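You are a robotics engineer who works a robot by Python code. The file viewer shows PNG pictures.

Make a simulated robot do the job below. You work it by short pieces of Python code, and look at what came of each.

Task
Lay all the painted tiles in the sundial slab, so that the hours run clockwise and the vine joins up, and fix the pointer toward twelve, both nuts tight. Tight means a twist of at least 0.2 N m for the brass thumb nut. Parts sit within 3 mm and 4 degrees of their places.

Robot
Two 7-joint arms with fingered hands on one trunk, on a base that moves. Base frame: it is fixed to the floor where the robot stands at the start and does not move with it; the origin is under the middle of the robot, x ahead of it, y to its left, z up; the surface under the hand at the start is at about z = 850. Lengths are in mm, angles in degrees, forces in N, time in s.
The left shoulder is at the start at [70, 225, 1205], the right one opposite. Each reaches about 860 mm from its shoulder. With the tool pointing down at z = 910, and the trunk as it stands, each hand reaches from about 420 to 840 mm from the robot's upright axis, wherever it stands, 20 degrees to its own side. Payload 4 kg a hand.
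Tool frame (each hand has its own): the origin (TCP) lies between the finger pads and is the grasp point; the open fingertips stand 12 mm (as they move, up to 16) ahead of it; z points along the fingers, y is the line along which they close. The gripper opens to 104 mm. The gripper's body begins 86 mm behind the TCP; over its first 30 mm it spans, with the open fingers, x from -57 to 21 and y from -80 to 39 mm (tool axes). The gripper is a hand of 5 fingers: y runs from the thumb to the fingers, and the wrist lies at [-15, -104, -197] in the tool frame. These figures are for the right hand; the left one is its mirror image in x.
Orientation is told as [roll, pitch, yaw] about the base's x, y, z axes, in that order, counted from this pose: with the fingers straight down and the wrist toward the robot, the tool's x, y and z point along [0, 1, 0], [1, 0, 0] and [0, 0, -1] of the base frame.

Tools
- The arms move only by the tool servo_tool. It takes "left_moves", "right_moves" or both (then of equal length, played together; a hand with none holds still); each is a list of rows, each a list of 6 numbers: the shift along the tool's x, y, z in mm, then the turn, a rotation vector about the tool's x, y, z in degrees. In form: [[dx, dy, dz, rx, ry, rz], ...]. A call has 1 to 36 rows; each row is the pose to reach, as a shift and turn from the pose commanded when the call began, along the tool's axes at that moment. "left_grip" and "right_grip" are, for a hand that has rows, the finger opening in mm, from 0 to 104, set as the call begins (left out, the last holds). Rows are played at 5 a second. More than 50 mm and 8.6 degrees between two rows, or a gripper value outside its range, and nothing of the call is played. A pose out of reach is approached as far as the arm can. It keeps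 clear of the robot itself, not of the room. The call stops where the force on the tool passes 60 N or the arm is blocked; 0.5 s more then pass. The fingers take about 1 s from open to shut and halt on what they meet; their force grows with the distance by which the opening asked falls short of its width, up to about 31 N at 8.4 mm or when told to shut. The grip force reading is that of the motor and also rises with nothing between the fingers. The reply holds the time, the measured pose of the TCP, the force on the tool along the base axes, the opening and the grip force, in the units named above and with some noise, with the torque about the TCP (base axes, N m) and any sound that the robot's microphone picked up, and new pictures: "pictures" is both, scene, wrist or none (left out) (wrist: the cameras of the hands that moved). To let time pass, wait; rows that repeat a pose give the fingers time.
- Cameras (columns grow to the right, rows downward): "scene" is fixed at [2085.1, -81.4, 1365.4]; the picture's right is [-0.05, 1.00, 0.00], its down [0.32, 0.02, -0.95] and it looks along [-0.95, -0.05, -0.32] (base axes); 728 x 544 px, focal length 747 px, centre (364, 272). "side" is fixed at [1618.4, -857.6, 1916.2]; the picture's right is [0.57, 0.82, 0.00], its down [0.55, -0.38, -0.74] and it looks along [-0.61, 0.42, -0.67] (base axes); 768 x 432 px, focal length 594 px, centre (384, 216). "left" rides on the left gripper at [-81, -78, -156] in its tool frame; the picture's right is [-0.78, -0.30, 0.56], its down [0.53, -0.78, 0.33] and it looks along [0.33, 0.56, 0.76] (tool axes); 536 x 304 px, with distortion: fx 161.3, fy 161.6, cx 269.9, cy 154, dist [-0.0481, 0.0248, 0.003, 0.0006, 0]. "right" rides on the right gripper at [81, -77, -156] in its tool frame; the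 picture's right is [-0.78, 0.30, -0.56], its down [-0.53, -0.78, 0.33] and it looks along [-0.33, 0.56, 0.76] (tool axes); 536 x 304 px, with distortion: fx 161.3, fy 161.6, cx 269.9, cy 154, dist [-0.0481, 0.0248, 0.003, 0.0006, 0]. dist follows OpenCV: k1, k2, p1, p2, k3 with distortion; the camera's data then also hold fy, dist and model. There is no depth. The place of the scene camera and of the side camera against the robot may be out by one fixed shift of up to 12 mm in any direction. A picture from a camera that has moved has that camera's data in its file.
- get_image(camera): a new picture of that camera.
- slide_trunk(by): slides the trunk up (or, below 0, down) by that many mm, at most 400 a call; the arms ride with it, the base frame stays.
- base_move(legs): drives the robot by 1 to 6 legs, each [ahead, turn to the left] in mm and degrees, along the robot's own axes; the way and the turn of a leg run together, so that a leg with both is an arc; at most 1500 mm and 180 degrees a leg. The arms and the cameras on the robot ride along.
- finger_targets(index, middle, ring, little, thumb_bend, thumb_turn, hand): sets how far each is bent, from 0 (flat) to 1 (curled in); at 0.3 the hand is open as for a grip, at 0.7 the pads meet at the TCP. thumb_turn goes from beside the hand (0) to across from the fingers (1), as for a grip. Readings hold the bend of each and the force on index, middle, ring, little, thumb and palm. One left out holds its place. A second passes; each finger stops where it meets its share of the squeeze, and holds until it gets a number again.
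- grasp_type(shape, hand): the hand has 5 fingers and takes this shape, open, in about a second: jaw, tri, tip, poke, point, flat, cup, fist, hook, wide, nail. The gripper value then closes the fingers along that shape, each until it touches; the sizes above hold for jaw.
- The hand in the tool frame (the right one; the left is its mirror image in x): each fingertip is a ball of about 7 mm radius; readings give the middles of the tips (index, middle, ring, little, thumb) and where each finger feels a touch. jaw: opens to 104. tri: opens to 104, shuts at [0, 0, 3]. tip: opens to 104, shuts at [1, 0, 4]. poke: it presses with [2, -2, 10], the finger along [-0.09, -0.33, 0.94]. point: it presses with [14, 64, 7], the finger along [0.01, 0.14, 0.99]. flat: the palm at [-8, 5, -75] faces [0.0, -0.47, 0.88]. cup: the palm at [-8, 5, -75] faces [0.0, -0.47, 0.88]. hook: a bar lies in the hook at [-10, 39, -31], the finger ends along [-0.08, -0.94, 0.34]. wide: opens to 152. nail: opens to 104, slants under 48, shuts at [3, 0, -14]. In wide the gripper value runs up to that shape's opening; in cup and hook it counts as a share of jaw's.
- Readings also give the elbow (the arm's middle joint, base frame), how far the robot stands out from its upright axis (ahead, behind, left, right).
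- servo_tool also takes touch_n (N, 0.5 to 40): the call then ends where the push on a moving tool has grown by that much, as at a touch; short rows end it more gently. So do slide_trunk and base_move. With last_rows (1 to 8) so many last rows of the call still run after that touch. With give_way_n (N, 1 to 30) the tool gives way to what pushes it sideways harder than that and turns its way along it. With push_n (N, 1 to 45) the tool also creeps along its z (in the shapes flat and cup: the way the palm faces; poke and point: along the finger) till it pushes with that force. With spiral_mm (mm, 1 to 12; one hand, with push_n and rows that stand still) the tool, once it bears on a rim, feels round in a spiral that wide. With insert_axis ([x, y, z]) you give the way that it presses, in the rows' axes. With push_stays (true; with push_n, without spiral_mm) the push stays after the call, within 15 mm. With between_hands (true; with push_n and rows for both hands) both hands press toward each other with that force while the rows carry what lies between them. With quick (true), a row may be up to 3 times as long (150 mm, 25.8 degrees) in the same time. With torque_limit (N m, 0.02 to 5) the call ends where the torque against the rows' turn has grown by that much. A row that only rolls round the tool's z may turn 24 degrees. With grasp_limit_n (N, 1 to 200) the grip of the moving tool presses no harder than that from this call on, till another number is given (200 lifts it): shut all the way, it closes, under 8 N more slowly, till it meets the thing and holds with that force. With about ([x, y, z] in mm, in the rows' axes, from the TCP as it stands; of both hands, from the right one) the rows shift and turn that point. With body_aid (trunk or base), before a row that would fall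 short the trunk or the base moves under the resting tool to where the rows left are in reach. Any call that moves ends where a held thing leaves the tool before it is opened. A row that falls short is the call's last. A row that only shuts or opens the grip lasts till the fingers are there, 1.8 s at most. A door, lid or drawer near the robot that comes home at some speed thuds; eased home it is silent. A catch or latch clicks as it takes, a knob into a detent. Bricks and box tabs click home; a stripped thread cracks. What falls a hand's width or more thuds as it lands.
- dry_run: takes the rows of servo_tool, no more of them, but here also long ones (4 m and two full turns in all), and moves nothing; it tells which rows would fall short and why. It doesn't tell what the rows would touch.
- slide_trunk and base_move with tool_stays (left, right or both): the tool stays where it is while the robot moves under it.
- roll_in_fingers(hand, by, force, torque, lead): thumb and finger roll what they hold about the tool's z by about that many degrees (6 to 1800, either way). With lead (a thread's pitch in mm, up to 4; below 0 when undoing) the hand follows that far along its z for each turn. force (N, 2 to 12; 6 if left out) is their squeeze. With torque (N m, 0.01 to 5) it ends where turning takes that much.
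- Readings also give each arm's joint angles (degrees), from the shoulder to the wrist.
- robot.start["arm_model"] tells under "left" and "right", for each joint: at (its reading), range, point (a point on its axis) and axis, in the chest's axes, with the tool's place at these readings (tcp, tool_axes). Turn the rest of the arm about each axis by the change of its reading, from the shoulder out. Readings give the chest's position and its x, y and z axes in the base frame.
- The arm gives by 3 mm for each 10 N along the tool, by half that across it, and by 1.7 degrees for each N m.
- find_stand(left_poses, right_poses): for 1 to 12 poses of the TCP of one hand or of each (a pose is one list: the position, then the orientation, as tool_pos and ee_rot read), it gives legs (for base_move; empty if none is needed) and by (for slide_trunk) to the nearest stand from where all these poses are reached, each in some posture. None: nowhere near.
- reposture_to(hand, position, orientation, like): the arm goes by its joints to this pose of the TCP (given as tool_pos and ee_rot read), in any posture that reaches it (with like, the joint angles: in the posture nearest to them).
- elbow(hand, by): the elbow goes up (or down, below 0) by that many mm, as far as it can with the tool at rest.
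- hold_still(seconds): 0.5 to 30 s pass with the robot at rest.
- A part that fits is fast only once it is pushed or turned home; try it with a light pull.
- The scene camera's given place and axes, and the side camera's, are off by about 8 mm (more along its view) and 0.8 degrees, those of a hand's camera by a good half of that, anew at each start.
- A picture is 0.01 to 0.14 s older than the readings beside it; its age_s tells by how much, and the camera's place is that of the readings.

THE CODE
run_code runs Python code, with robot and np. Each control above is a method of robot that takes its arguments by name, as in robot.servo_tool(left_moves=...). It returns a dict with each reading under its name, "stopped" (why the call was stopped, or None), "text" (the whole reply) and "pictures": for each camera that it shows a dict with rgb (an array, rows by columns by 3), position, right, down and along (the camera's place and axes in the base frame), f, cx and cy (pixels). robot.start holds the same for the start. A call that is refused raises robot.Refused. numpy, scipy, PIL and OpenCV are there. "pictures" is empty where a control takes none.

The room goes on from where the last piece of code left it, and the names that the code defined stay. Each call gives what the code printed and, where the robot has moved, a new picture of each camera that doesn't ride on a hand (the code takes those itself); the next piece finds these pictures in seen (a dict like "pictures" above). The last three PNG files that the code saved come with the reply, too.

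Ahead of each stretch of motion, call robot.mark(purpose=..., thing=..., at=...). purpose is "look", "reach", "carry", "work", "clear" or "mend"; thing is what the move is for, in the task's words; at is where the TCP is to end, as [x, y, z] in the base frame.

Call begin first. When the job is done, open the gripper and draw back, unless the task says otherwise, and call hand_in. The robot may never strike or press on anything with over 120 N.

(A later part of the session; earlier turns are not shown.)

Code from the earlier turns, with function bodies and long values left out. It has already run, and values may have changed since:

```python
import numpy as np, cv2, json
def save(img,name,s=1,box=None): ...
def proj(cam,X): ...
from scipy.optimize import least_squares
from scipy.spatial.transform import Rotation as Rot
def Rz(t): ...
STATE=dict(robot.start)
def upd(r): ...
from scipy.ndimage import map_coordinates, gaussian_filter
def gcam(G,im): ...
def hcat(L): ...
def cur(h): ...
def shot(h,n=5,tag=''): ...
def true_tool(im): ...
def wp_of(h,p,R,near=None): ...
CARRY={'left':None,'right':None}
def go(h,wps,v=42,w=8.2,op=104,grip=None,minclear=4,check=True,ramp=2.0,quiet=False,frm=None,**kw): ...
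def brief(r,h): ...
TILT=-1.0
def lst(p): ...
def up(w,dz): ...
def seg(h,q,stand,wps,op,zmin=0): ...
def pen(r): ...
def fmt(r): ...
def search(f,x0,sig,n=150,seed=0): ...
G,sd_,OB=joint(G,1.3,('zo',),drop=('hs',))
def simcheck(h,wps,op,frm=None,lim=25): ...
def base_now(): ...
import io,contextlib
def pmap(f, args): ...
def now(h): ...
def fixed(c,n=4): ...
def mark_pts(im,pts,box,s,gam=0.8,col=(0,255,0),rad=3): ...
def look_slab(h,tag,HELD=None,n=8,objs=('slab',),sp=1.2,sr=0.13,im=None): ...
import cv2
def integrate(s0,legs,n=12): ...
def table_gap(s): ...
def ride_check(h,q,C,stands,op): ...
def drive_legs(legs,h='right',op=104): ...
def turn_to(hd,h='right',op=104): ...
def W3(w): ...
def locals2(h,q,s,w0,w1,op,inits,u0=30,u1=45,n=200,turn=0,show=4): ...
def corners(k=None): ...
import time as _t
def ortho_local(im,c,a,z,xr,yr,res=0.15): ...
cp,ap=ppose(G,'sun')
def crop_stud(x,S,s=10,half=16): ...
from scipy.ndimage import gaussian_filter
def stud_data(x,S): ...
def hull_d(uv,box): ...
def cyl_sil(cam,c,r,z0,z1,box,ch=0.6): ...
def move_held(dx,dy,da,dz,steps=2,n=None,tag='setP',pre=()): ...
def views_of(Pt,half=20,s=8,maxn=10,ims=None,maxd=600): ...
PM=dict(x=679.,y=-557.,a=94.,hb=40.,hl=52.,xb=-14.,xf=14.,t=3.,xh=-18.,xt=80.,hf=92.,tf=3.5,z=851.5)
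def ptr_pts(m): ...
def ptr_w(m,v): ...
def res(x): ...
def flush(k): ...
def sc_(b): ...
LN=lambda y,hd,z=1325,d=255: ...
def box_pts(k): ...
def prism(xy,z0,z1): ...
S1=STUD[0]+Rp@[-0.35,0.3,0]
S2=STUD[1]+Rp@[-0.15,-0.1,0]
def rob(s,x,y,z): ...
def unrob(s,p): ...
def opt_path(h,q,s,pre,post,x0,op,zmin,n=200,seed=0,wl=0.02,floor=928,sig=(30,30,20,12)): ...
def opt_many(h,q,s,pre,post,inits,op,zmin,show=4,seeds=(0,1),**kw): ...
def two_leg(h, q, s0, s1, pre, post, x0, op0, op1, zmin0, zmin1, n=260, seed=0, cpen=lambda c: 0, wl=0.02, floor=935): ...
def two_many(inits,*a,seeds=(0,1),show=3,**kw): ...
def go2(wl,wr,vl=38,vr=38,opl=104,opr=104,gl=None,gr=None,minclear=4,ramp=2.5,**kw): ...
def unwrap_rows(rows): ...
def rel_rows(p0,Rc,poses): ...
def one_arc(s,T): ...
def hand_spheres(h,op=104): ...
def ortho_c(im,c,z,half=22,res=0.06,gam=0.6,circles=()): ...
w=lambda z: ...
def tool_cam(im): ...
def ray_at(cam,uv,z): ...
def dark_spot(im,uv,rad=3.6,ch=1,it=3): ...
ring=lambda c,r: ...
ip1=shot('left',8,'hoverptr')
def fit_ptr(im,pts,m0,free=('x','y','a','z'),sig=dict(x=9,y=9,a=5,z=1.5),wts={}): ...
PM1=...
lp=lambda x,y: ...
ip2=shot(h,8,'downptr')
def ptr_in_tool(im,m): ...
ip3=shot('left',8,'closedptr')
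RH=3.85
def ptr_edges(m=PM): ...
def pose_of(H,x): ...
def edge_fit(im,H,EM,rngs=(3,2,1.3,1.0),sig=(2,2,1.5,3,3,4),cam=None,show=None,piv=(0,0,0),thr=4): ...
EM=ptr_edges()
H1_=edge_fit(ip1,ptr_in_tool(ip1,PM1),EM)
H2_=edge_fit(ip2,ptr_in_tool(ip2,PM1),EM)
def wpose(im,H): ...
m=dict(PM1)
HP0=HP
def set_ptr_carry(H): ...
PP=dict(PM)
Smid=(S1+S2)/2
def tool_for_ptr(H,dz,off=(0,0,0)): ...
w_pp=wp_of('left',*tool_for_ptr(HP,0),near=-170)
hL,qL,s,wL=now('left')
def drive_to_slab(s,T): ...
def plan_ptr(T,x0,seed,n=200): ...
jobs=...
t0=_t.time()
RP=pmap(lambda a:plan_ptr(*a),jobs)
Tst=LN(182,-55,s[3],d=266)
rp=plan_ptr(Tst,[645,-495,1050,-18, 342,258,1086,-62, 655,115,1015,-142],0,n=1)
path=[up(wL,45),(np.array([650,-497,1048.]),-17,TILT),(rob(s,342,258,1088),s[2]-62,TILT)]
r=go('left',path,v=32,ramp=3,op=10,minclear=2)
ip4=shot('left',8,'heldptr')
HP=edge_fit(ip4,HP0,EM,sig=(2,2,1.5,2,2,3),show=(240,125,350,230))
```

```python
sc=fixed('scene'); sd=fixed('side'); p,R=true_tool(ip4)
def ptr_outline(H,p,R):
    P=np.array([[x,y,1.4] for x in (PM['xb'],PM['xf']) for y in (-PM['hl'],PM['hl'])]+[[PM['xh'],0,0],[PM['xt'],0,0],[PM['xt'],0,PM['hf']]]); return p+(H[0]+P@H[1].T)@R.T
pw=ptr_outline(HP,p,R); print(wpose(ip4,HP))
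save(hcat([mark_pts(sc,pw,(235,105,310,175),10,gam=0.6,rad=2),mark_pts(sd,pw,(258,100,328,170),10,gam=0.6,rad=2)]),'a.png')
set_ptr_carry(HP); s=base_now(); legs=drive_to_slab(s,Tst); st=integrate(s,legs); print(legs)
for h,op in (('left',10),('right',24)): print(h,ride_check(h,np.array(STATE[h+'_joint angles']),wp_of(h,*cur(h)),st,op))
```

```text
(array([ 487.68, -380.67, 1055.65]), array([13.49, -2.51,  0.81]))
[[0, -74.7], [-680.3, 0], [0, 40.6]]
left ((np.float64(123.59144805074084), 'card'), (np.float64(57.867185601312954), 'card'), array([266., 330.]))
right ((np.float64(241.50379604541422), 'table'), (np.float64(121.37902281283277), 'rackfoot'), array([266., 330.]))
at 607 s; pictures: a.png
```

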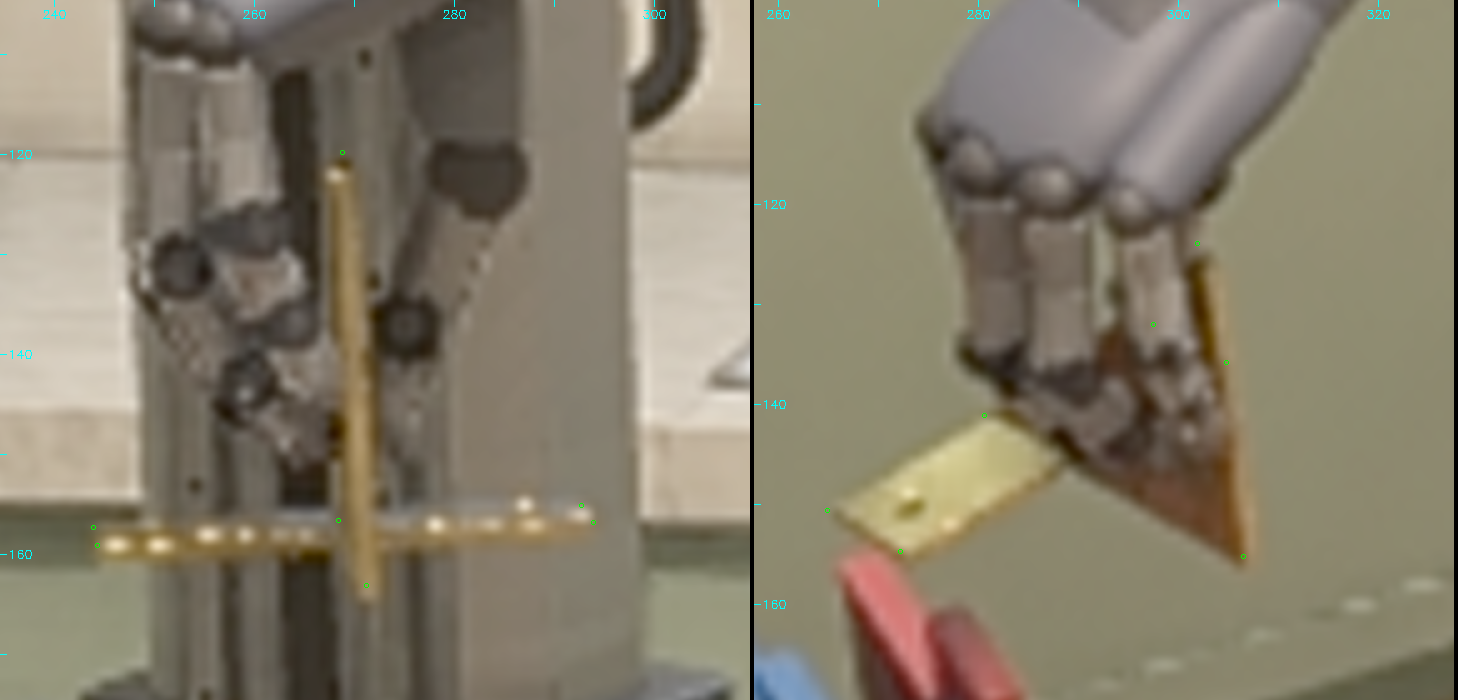

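```python
drive_legs(legs[:2],'left',10)
s=base_now(); print(np.round(table_gap(s)),STATE['left_finger forces'],STATE['right_finger forces'])
for hd in (-62,-55,-48):
    print(hd,ride_check('left',np.array(STATE['left_joint angles']),wp_of('left',*cur('left')),integrate(s,[[0,hd-s[2]]]),10))
```

```text
ride (np.float64(129.1370758422833), 'card') (np.float64(66.59428234156144), 'racktab') [266. 330.]
legs [[0, -74.7], [-680.3, 0]] -> [175.4, 189.1, -95.0]  planned [175. 182. -96.] [267. 327.]
[267. 327.] [15.1, 3.1, 1.7, 1.5, 21.6, 0.0] [6.6, 0.0, 0.0, 0.0, 6.9, 0.0]
-62 ((np.float64(124.17466470307227), 'card'), (np.float64(58.45508126797881), 'card'), array([267., 327.]))
-55 ((np.float64(124.17466470307227), 'card'), (np.float64(58.45508126797881), 'card'), array([267., 327.]))
-48 ((np.float64(124.17466470307227), 'card'), (np.float64(56.166858233020776), 'card'), array([267., 327.]))
at 614 s; pictures: scene, side
```

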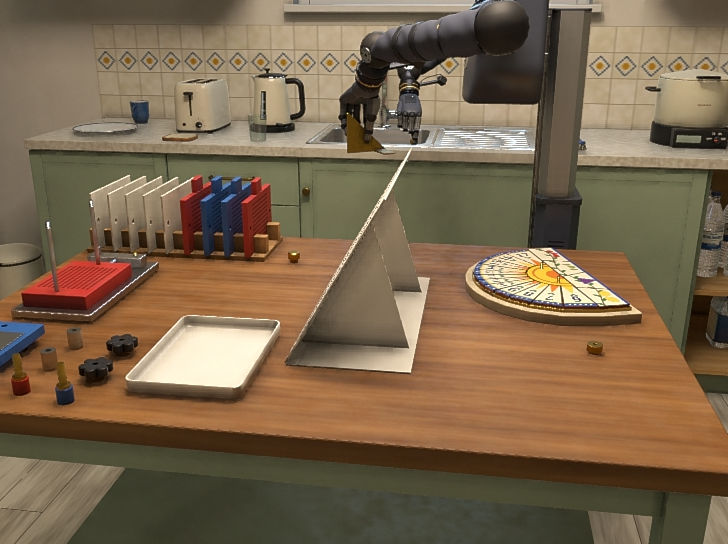

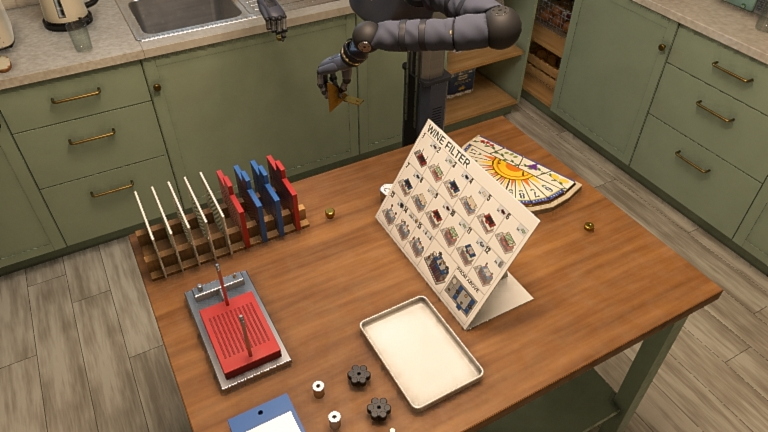

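```python
turn_to(-55,'left',10); s=base_now()
w_h=wp_of('left',*tool_for_ptr(HP,21),near=-170); w_a=wp_of('left',*tool_for_ptr(HP,55),near=-170); print(w_h)
path=[(np.array([660,118,1018.]),-143,TILT),w_a,w_h]; print(fmt(simcheck('left',path,10)))
r=go('left',path,v=32,ramp=3,op=10,minclear=1); print(r['left_finger forces'])
def ptr_mask(im,H):
    p,R=true_tool(im); cam=gcam(G,im); m=im['mask0']
    for P in ([[x,y,z] for x in (PM['xb'],PM['xf']) for y in (-PM['hl'],PM['hl']) for z in (0,3)],[[x,y,z] for x,z in ((PM['xh'],0),(PM['xt'],0),(PM['xt'],PM['hf'])) for y in (-2,2)]):
        uv=np.array(proj(cam,p+(H[0]+np.array(P,float)@H[1].T)@R.T)); t=np.zeros_like(m); cv2.fillConvexPoly(t,cv2.convexHull(np.round(uv).astype(np.int32)),1); m|=cv2.dilate(t,np.ones((7,7),np.uint8))
def look_ptr(tag,sig=(1.5,1.5,0.8,1,1,3),box=(245,125,355,235)):
    global HP
    im=shot('left',8,tag); im['mask0']=im['mask'].copy(); ptr_mask(im,HP); look_slab('left',tag,None,im=im)
    HP=edge_fit(im,HP,EM,sig=sig,show=box); set_ptr_carry(HP); p,R=true_tool(im); Rw=Rz(np.radians(PP['a'])); o=np.array([PP['x'],PP['y'],PP['z']])
    e=Rw.T@(p+R@HP[0]-o); a=Rot.from_matrix(Rw.T@R@HP[1]).as_euler('ZYX',degrees=True)
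    hs=[Rw.T@(p+R@(HP[0]+HP[1]@[0,sg*40,0])-o)-[0,sg*40,0] for sg in (1,-1)]
    print('in tool',np.round(HP[0],2),'err',np.round(e,2),'yaw/pitch/roll',np.round(a,2),'holes',np.round(hs,2).tolist()); return im,e,a
ipl,e,a=look_ptr('hoverPptr')
pts=np.array([S_+[0,0,z] for S_ in (S1,S2) for z in (880.2,893.2)]); save(mark_pts(ipl,pts,(245,125,365,240),8,gam=0.8,rad=2),'a.png')
```

```text
ride (np.float64(124.17466470307227), 'card') (np.float64(58.45508126797881), 'card') [267. 327.]
legs [[0, 40.0]] -> [172.7, 189.7, -54.7]  planned [175. 189. -55.] [270. 329.]
(array([728.87695094, 159.22057433, 933.47271734]), np.float64(-173.2955500734181), np.float64(-2.470102603923731), np.float64(-2.0532092982534023))
m18(J4) arm 185 table hand 63 card body 163 err 1 dq 11 n 8 q [64, 77, -95, 83, 124, -80, -124]
rows 12 clear (5.7, 'stud1', 0.97) t 618.9  | [729.1 160.7 934.1] yaw -173.2 read [730.1, 159.5, 932.3] F [-0.6, -0.7, -0.8] gap 0.2 ff [15.0, 3.1, 19.7] q [  66   77  -97   83  124  -80 -124] elb [ 700  375 1284] ['stops so far: 1']
[15.0, 3.1, 1.7, 0.7, 19.7, 0.1]
pose fit hoverPptr n 70 rms 0.03 tool [728.5 161.4 933.4] [  -2.28   -2.47 -173.16] shift [-0.5  0.7 -0.7] sd [0.82 0.86 0.53 0.09 0.12 0.1 ]
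map fit hoverPptr {'lemon': (3930, np.float64(0.94)), 7: (2267, np.float64(0.99)), 9: (2359, np.float64(0.97)), 10: (1881, np.float64(0.97)), 11: (1654, np.float64(0.96)), 6: (1963, np.float64(0.96)), 8: (2262, np.float64(0.97)), 'grape': (4079, np.float64(0.94)), 'olive': (4799, np.float64(0.96)), 'cherry': (6236, np.float64(0.94)), 16: (842, np.float64(0.84)), 17: (3906, np.float64(0.9)), 'sun': (530, np.float64(0.81))} strips 70 0.05 tool [728.8 161.5 933.2] [  -2.28   -2.37 -173.18] sd [0.37 0.26 0.15 0.06 0.08 0.05]
edge fit hoverPptr [-0.27 -0.61  1.8  -5.27 -0.66  0.04] sd [0.23 0.25 0.79 0.8  1.38 0.18] n 86 med 0.23
in tool [-3.313e+01  2.000e-02  3.533e+01] err [-2.64  1.05 19.01] yaw/pitch/roll [ 0.17 -0.44 -5.14] holes [[-2.73, 0.89, 15.43], [-2.54, 1.21, 22.6]]
at 619 s; pictures: scene, side, b.png, a.png
```

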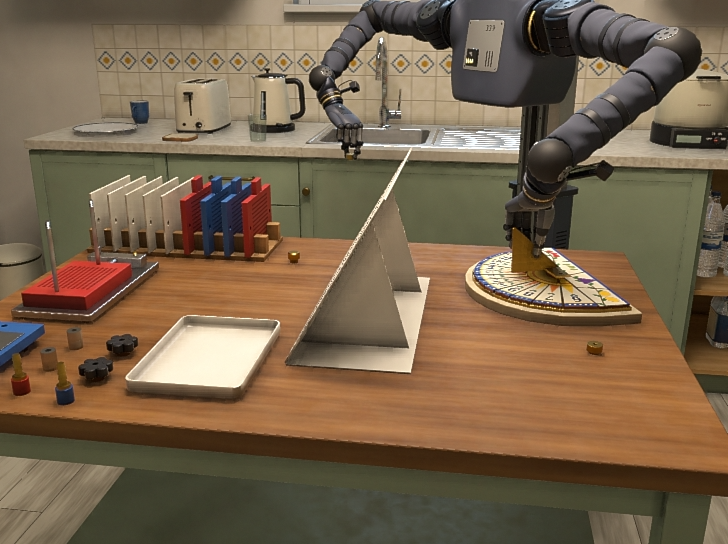

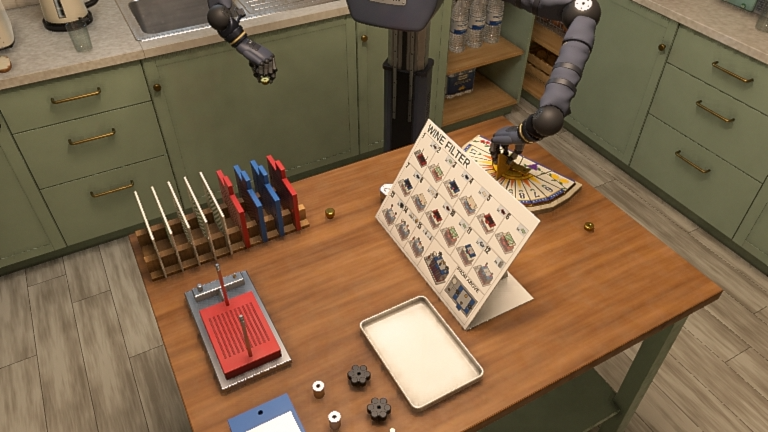

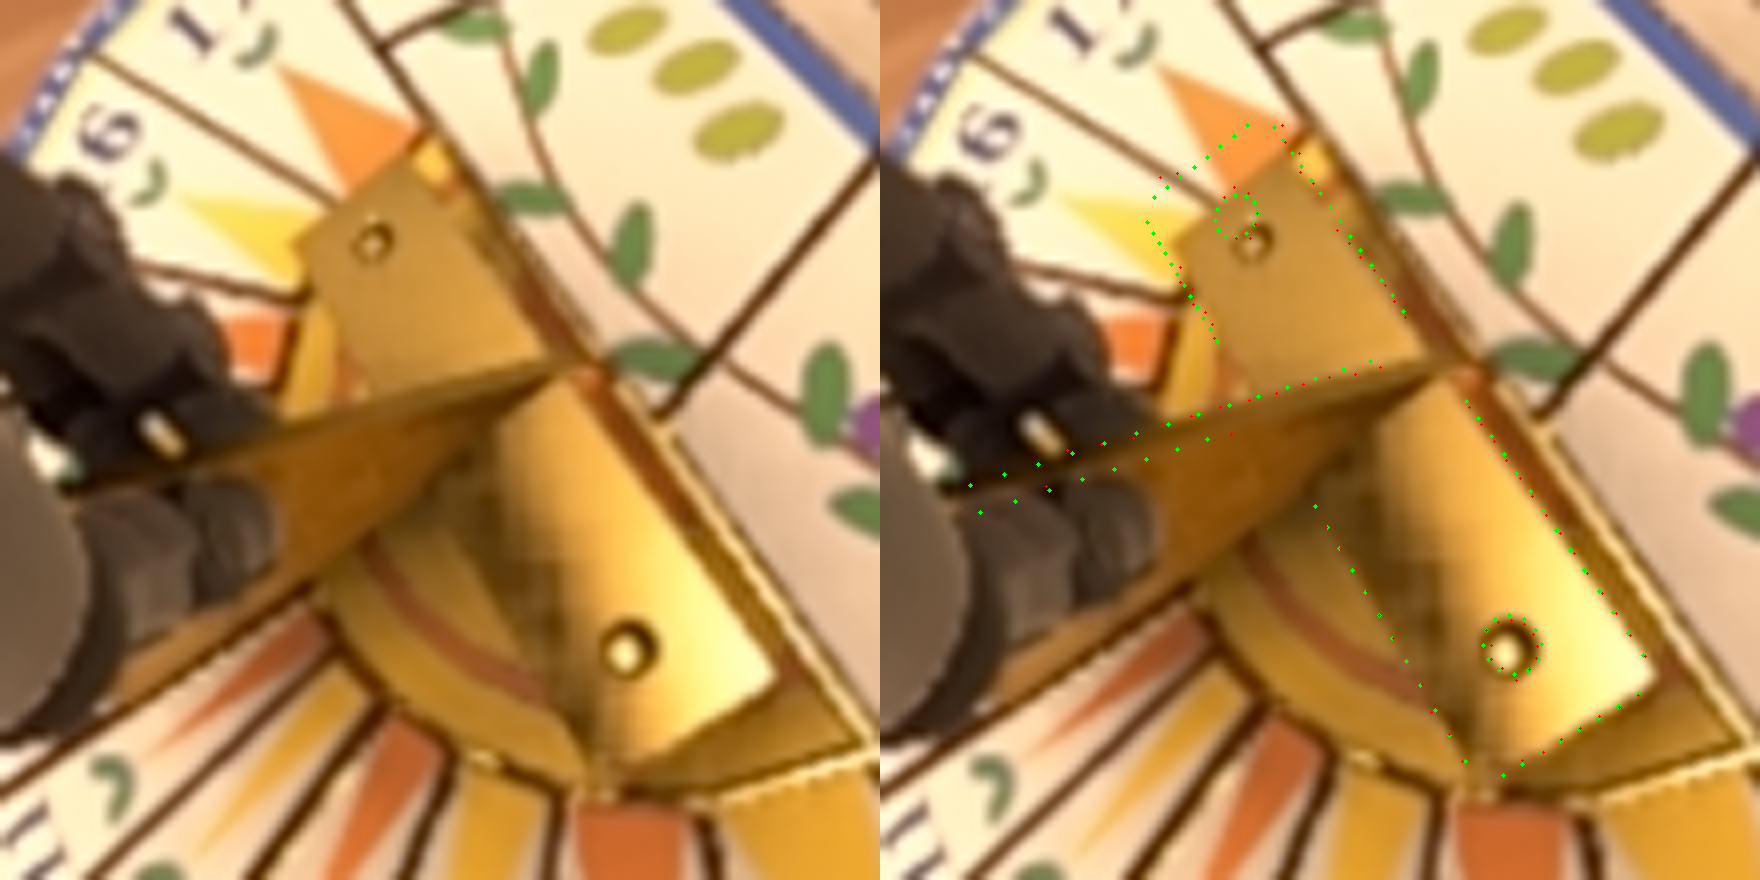

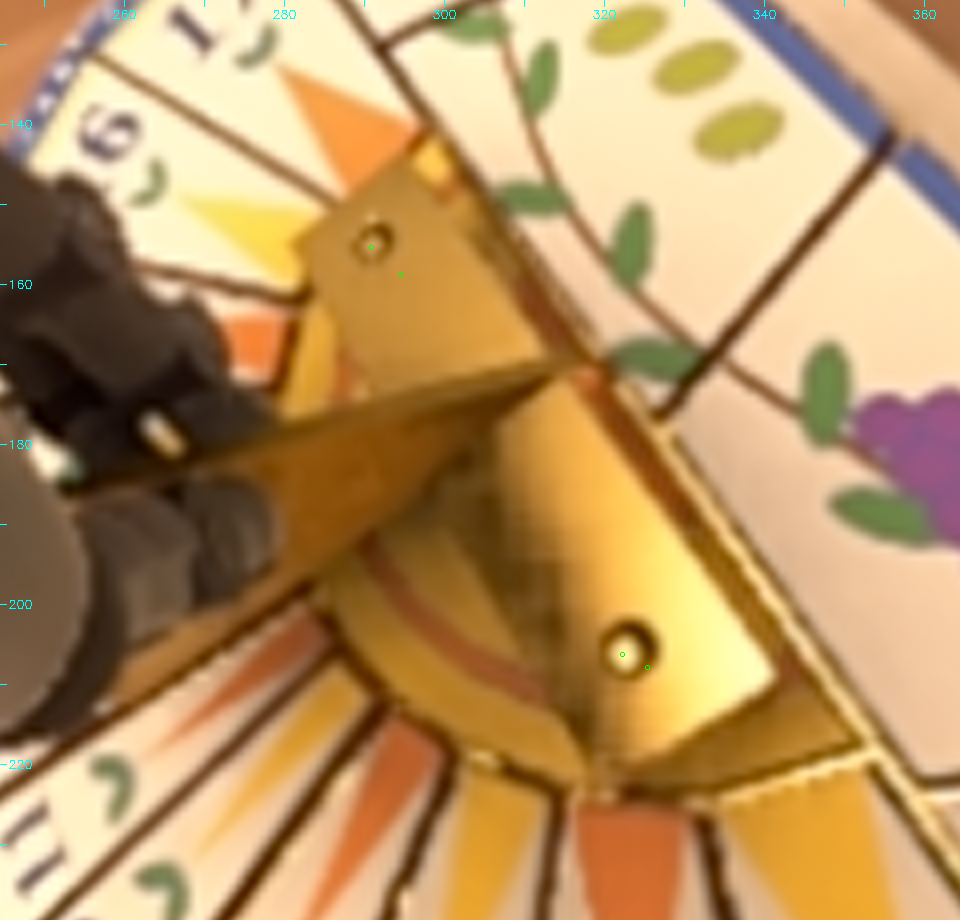

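```python
def pts_fit(im,H,pts,sig=(3,3,2,3,3,4)):
    cam=tool_cam(im); P_=ptr_pts(PM)
    def res(x):
        p,R=pose_of(H,x); return np.r_[np.concatenate([(np.array(proj(cam,p+R@np.array(P_[n])))-uv)/(0.2 if n.startswith('hole') else 0.5) for n,uv in pts.items()]),x/sig]
    s_=least_squares(res,np.zeros(6)); print('pts',np.round(s_.x,2),np.round(s_.fun[:-6],1)); return pose_of(H,s_.x)
Hh=edge_fit(ip4,HP0,EM,sig=(2,2,1.5,2,2,3))
HP=pts_fit(ipl,Hh,dict(holeN=(291.2,155),holeP=(323.2,205.7),bP=(341.8,209.3),fN=(281,155.2),bN=(295.5,143.5),fP=(319.3,222.5)))
HP=edge_fit(ipl,HP,EM,rngs=(1.2,1.0,1.0),sig=(1,1,1,1.5,1.5,1.5),show=(245,125,355,235))
def ptr_err(im,H):
    p,R=true_tool(im); Rw=Rz(np.radians(PP['a'])); o=np.array([PP['x'],PP['y'],PP['z']])
    e=Rw.T@(p+R@H[0]-o); a=Rot.from_matrix(Rw.T@R@H[1]).as_euler('ZYX',degrees=True)
    hs=[Rw.T@(p+R@(H[0]+H[1]@[0,sg*40,0])-o)-[0,sg*40,0] for sg in (1,-1)]
    print('in tool',np.round(H[0],2),'err',np.round(e,2),'yaw/pitch/roll',np.round(a,2),'holes',np.round(hs,2).tolist()); return e,a
e,a=ptr_err(ipl,HP)
sc=fixed('scene'); sd=fixed('side'); pw=ptr_outline(HP,*true_tool(ipl))
save(hcat([mark_pts(sc,pw,(500,215,580,295),10,gam=0.6,rad=2),mark_pts(sd,pw,(475,120,555,200),10,gam=0.6,rad=2)]),'a.png')
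print(STATE['left_ft_force'],STATE['left_moment'],STATE['left_touch'],STATE['left_fingertips'])
```

```text
edge fit heldptr [ 0.85  0.69  2.4   0.26 -2.4   1.52] sd [0.25 0.3  0.88 0.55 1.22 0.15] n 111 med 0.20
pts [ 0.12 -2.26  4.08  3.7   0.42  1.05] [ 1.   0.5 -0.1 -1.2  0.2  0.2 -1.6 -0.6 -0.9 -1.  -0.5  2.6]
edge fit hoverPptr [-0.04  0.35  1.22 -0.6   1.1   0.12] sd [0.23 0.29 0.84 0.5  0.95 0.15] n 100 med 0.20
in tool [-32.77  -1.28  38.84] err [-2.3   2.17 15.44] yaw/pitch/roll [1.35 1.68 3.25] holes [[-3.18, 2.1, 17.71], [-1.42, 2.24, 13.18]]
[-0.6, -0.7, -0.8] [0.06, 0.0, 0.02] [[-6.5, 0.9, 3.7], [8.4, -0.9, 3.1], [26.2, -3.7, -2.5], [42.3, -3.8, -12.8], [0.4, -4.4, 2.4]] [[-6.9, 4.8, 4.0], [9.6, 4.4, 4.5], [27.2, 3.3, -2.0], [42.9, 1.0, -11.9], [-1.5, -8.1, 3.5]]
at 619 s; pictures: b.png, a.png
```

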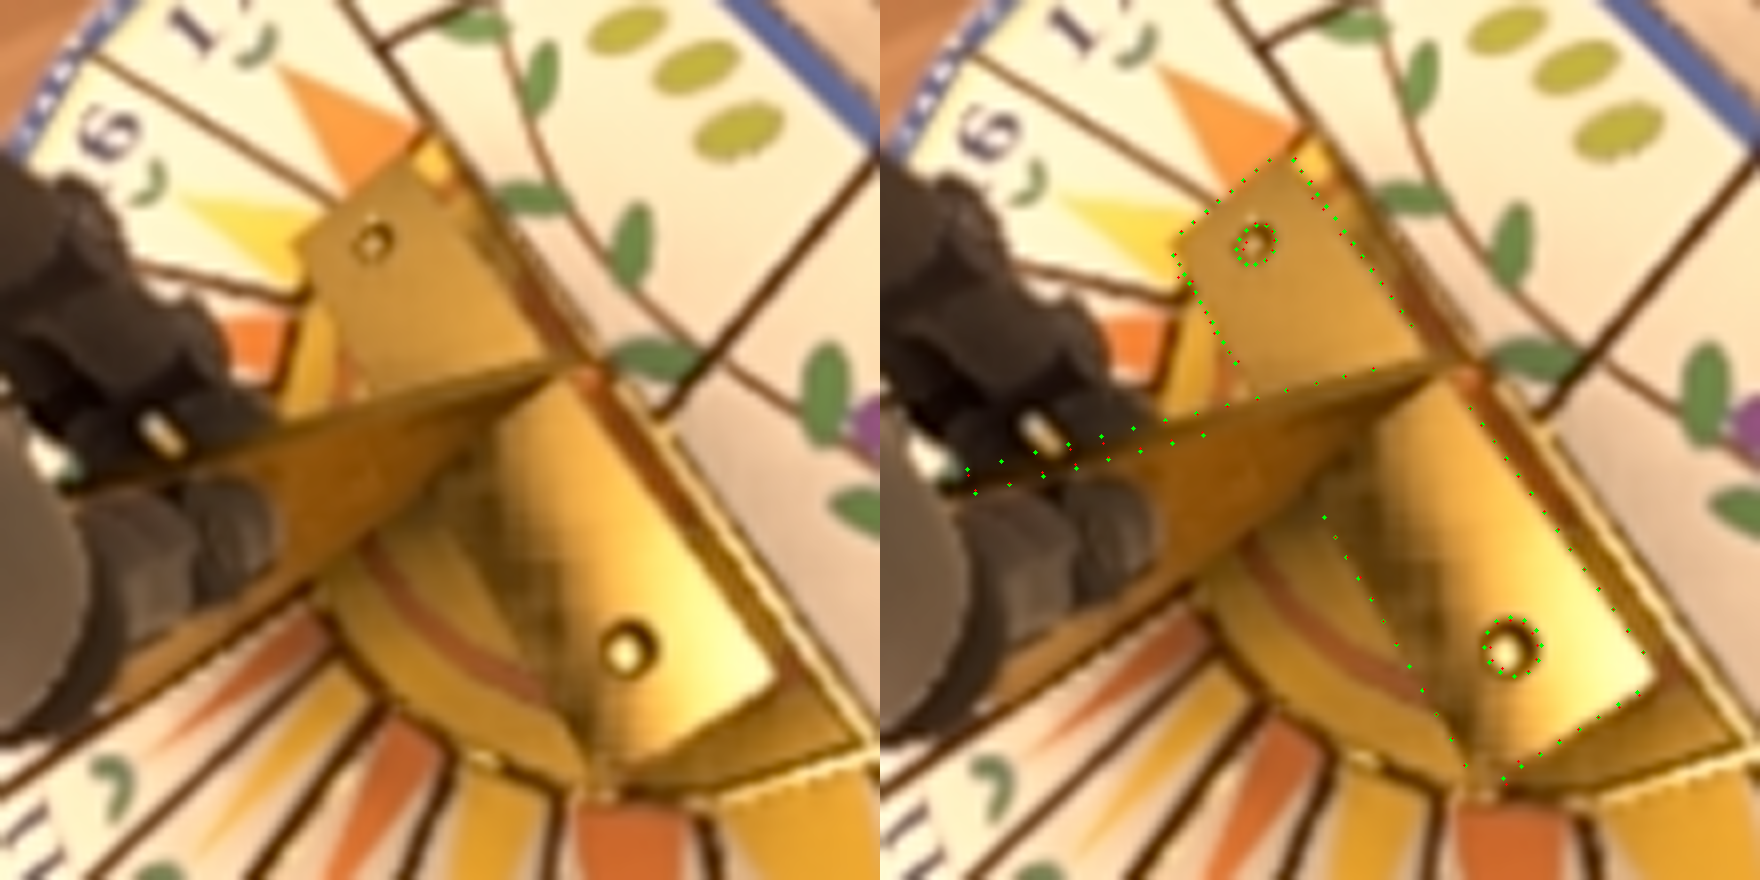

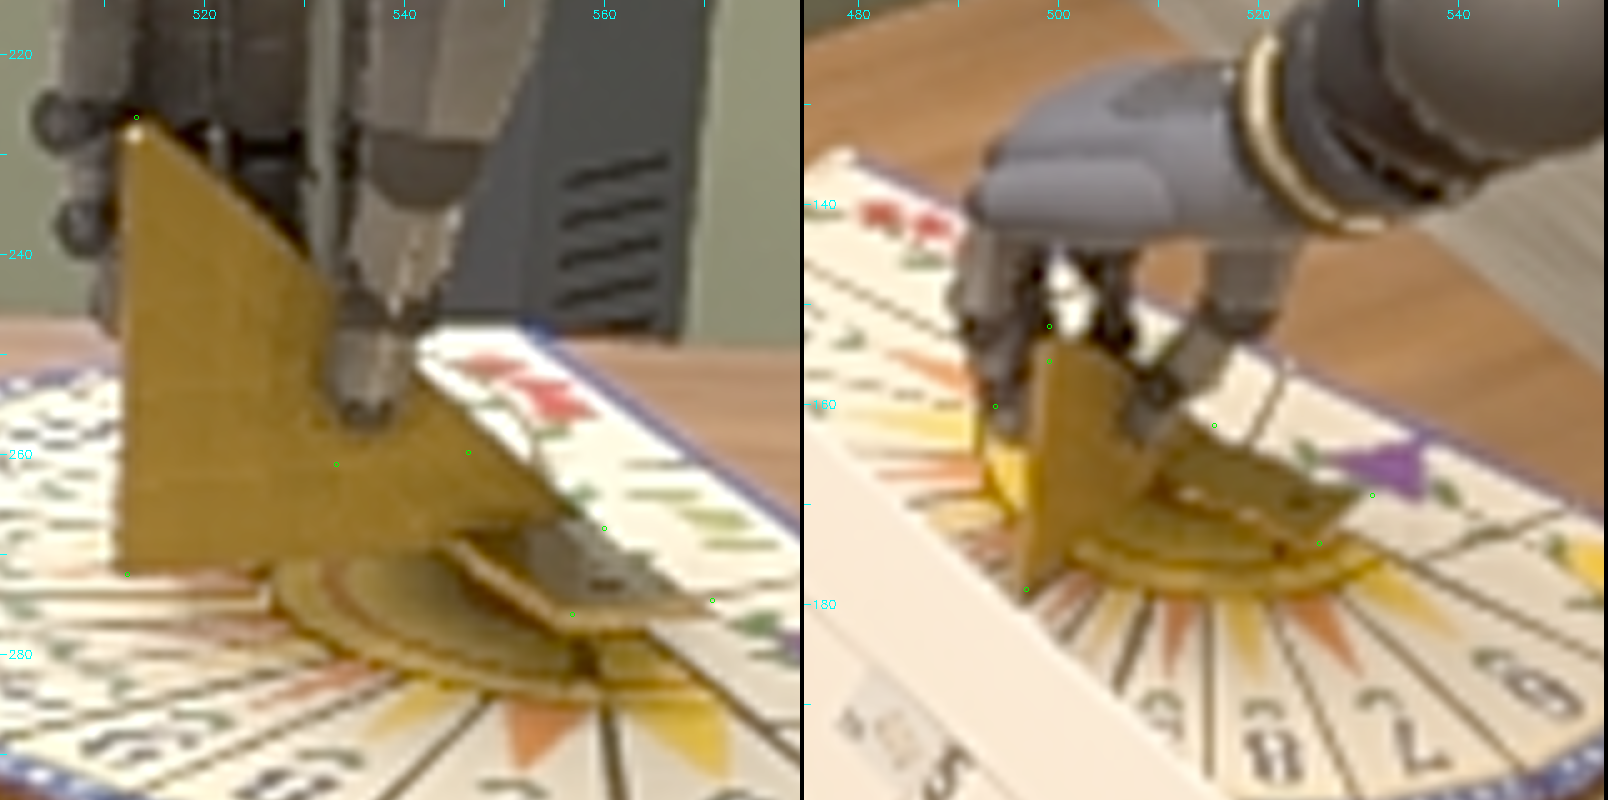

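```python
def move_ptr(im,H,steps,n=None,**kw):
    # steps: (dx,dy,dz,dyaw,dpitch,droll) of the pointer, in the slab's axes, about its origin
    p,R=true_tool(im); Rw=Rz(np.radians(PP['a'])); o=p+R@H[0]; rows=[]
    for s_ in steps:
        dR=Rw@Rot.from_euler('ZYX',s_[3:6],degrees=True).as_matrix()@Rw.T; p2=o+Rw@np.array(s_[:3],float)+dR@(p-o); R2=dR@R
        rows.append([float(v) for v in np.r_[R.T@(p2-p),np.degrees(Rot.from_matrix(R.T@R2).as_rotvec())]])
    if n: kw['touch_n']=n
    r=upd(robot.servo_tool(left_moves=rows,**kw)); brief(r,'left'); print(r['left_moment'],r['left_finger forces']); return r
robot.mark(purpose='carry',thing='pointer',at=lst(tool_for_ptr(HP,0)[0]))
r=move_ptr(ipl,HP,[(0.6,-0.6,2.0,-0.3,-0.4,-1.0),(2.15,-2.0,2.0,-1.0,-1.0,-2.0),(2.15,-2.0,1.0,-1.0,-1.0,-2.0)])
def look_ptr(tag,sig=(1.5,1.5,1,1.5,1.5,2),box=(245,125,355,235),rngs=(2,1.3,1.0)):
    global HP
    im=shot('left',6,tag); im['mask0']=im['mask'].copy(); ptr_mask(im,HP)
    with contextlib.redirect_stdout(io.StringIO()): look_slab('left',tag,None,im=im)
    HP=edge_fit(im,HP,EM,rngs=rngs,sig=sig,show=box); print('tool',np.round(true_tool(im)[0],1)); e,a=ptr_err(im,HP); return im,e,a
ipl,e,a=look_ptr('hoverQptr')
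```

```text
t 619.8  | [728.5 160.  934.8] yaw -174.2 read [729.3, 159.4, 935.0] F [0.2, 0.2, -2.1] gap 0.2 ff [14.0, 3.3, 19.5] q [  65   76  -96   82  126  -81 -127] elb [ 704  374 1286] ['stops so far: 1']
[-0.02, 0.0, 0.04] [14.0, 3.3, 1.0, 1.1, 19.5, 0.0]
edge fit hoverQptr [ 1.16  0.25  1.96 -1.25 -2.87 -0.11] sd [0.25 0.3  0.91 0.57 1.04 0.14] n 106 med 0.19
tool [728.5 160.7 934.9]
in tool [-31.62  -1.03  40.8 ] err [ 0.28  0.33 14.44] yaw/pitch/roll [ 0.16 -2.3  -0.06] holes [[0.17, 0.33, 14.4], [0.39, 0.33, 14.48]]
at 620 s; pictures: scene, side, b.png
```

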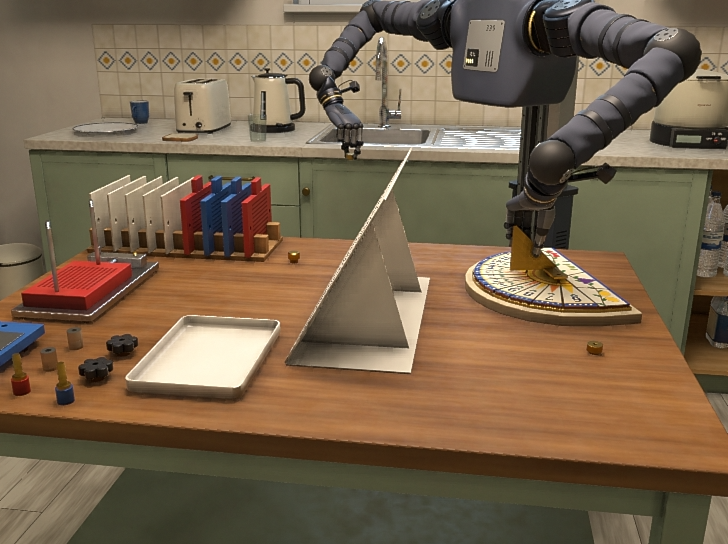

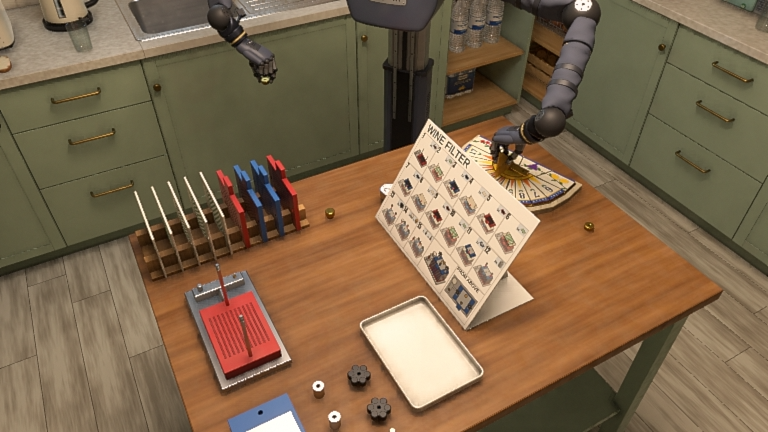

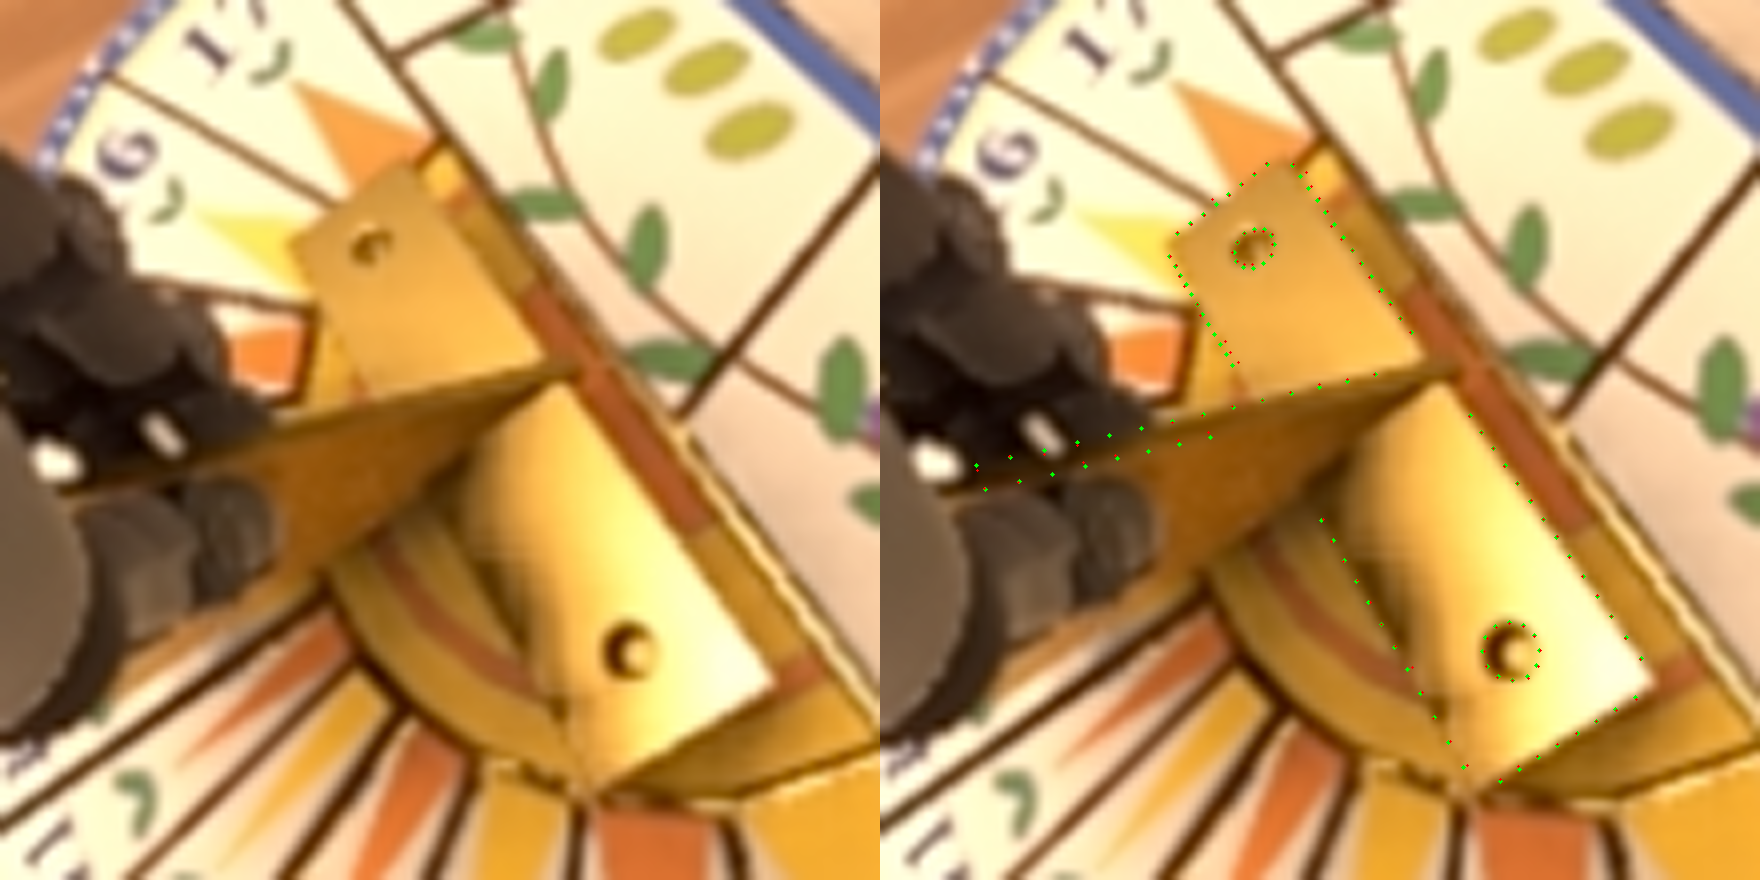

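```python
st_=[(-0.25,-0.3,-z,0,min(1.2,0.3*z),0) for z in (1,2.5,4,6,8.5,11,13,14.5,16,17.5)]
r=move_ptr(ipl,HP,st_,n=3.0)
ipl,e,a=look_ptr('setPptr')
sc=fixed('scene'); sd=fixed('side'); pw=ptr_outline(HP,*true_tool(ipl))
save(hcat([mark_pts(sc,pw,(500,215,580,295),10,gam=0.6,rad=2),mark_pts(sd,pw,(475,120,555,200),10,gam=0.6,rad=2)]),'a.png')
```

```text
t 621.9 stopped in row 8 (left hand): the force on the tool changed by as much as was asked; the c | [728.3 159.8 923. ] yaw -174.3 read [729.7, 157.5, 922.4] F [0.0, 0.7, -1.9] gap 0.2 ff [14.5, 2.8, 19.4] q [  64   75  -96   80  125  -81 -127] elb [ 703  366 1277] ['stops so far: 1']
[0.01, 0.0, 0.01] [14.5, 2.8, 0.9, 1.1, 19.4, 0.1]
edge fit setPptr [ 0.03  0.65  0.12 -0.58  0.49 -0.15] sd [0.19 0.23 0.65 0.48 0.86 0.14] n 107 med 0.20
tool [728.6 159.6 922.4]
in tool [-31.59  -0.38  40.92] err [ 0.46 -0.16  2.62] yaw/pitch/roll [-0.31 -0.55 -0.49] holes [[0.68, -0.16, 2.28], [0.24, -0.16, 2.96]]
at 622 s; pictures: scene, side, b.png, a.png
```

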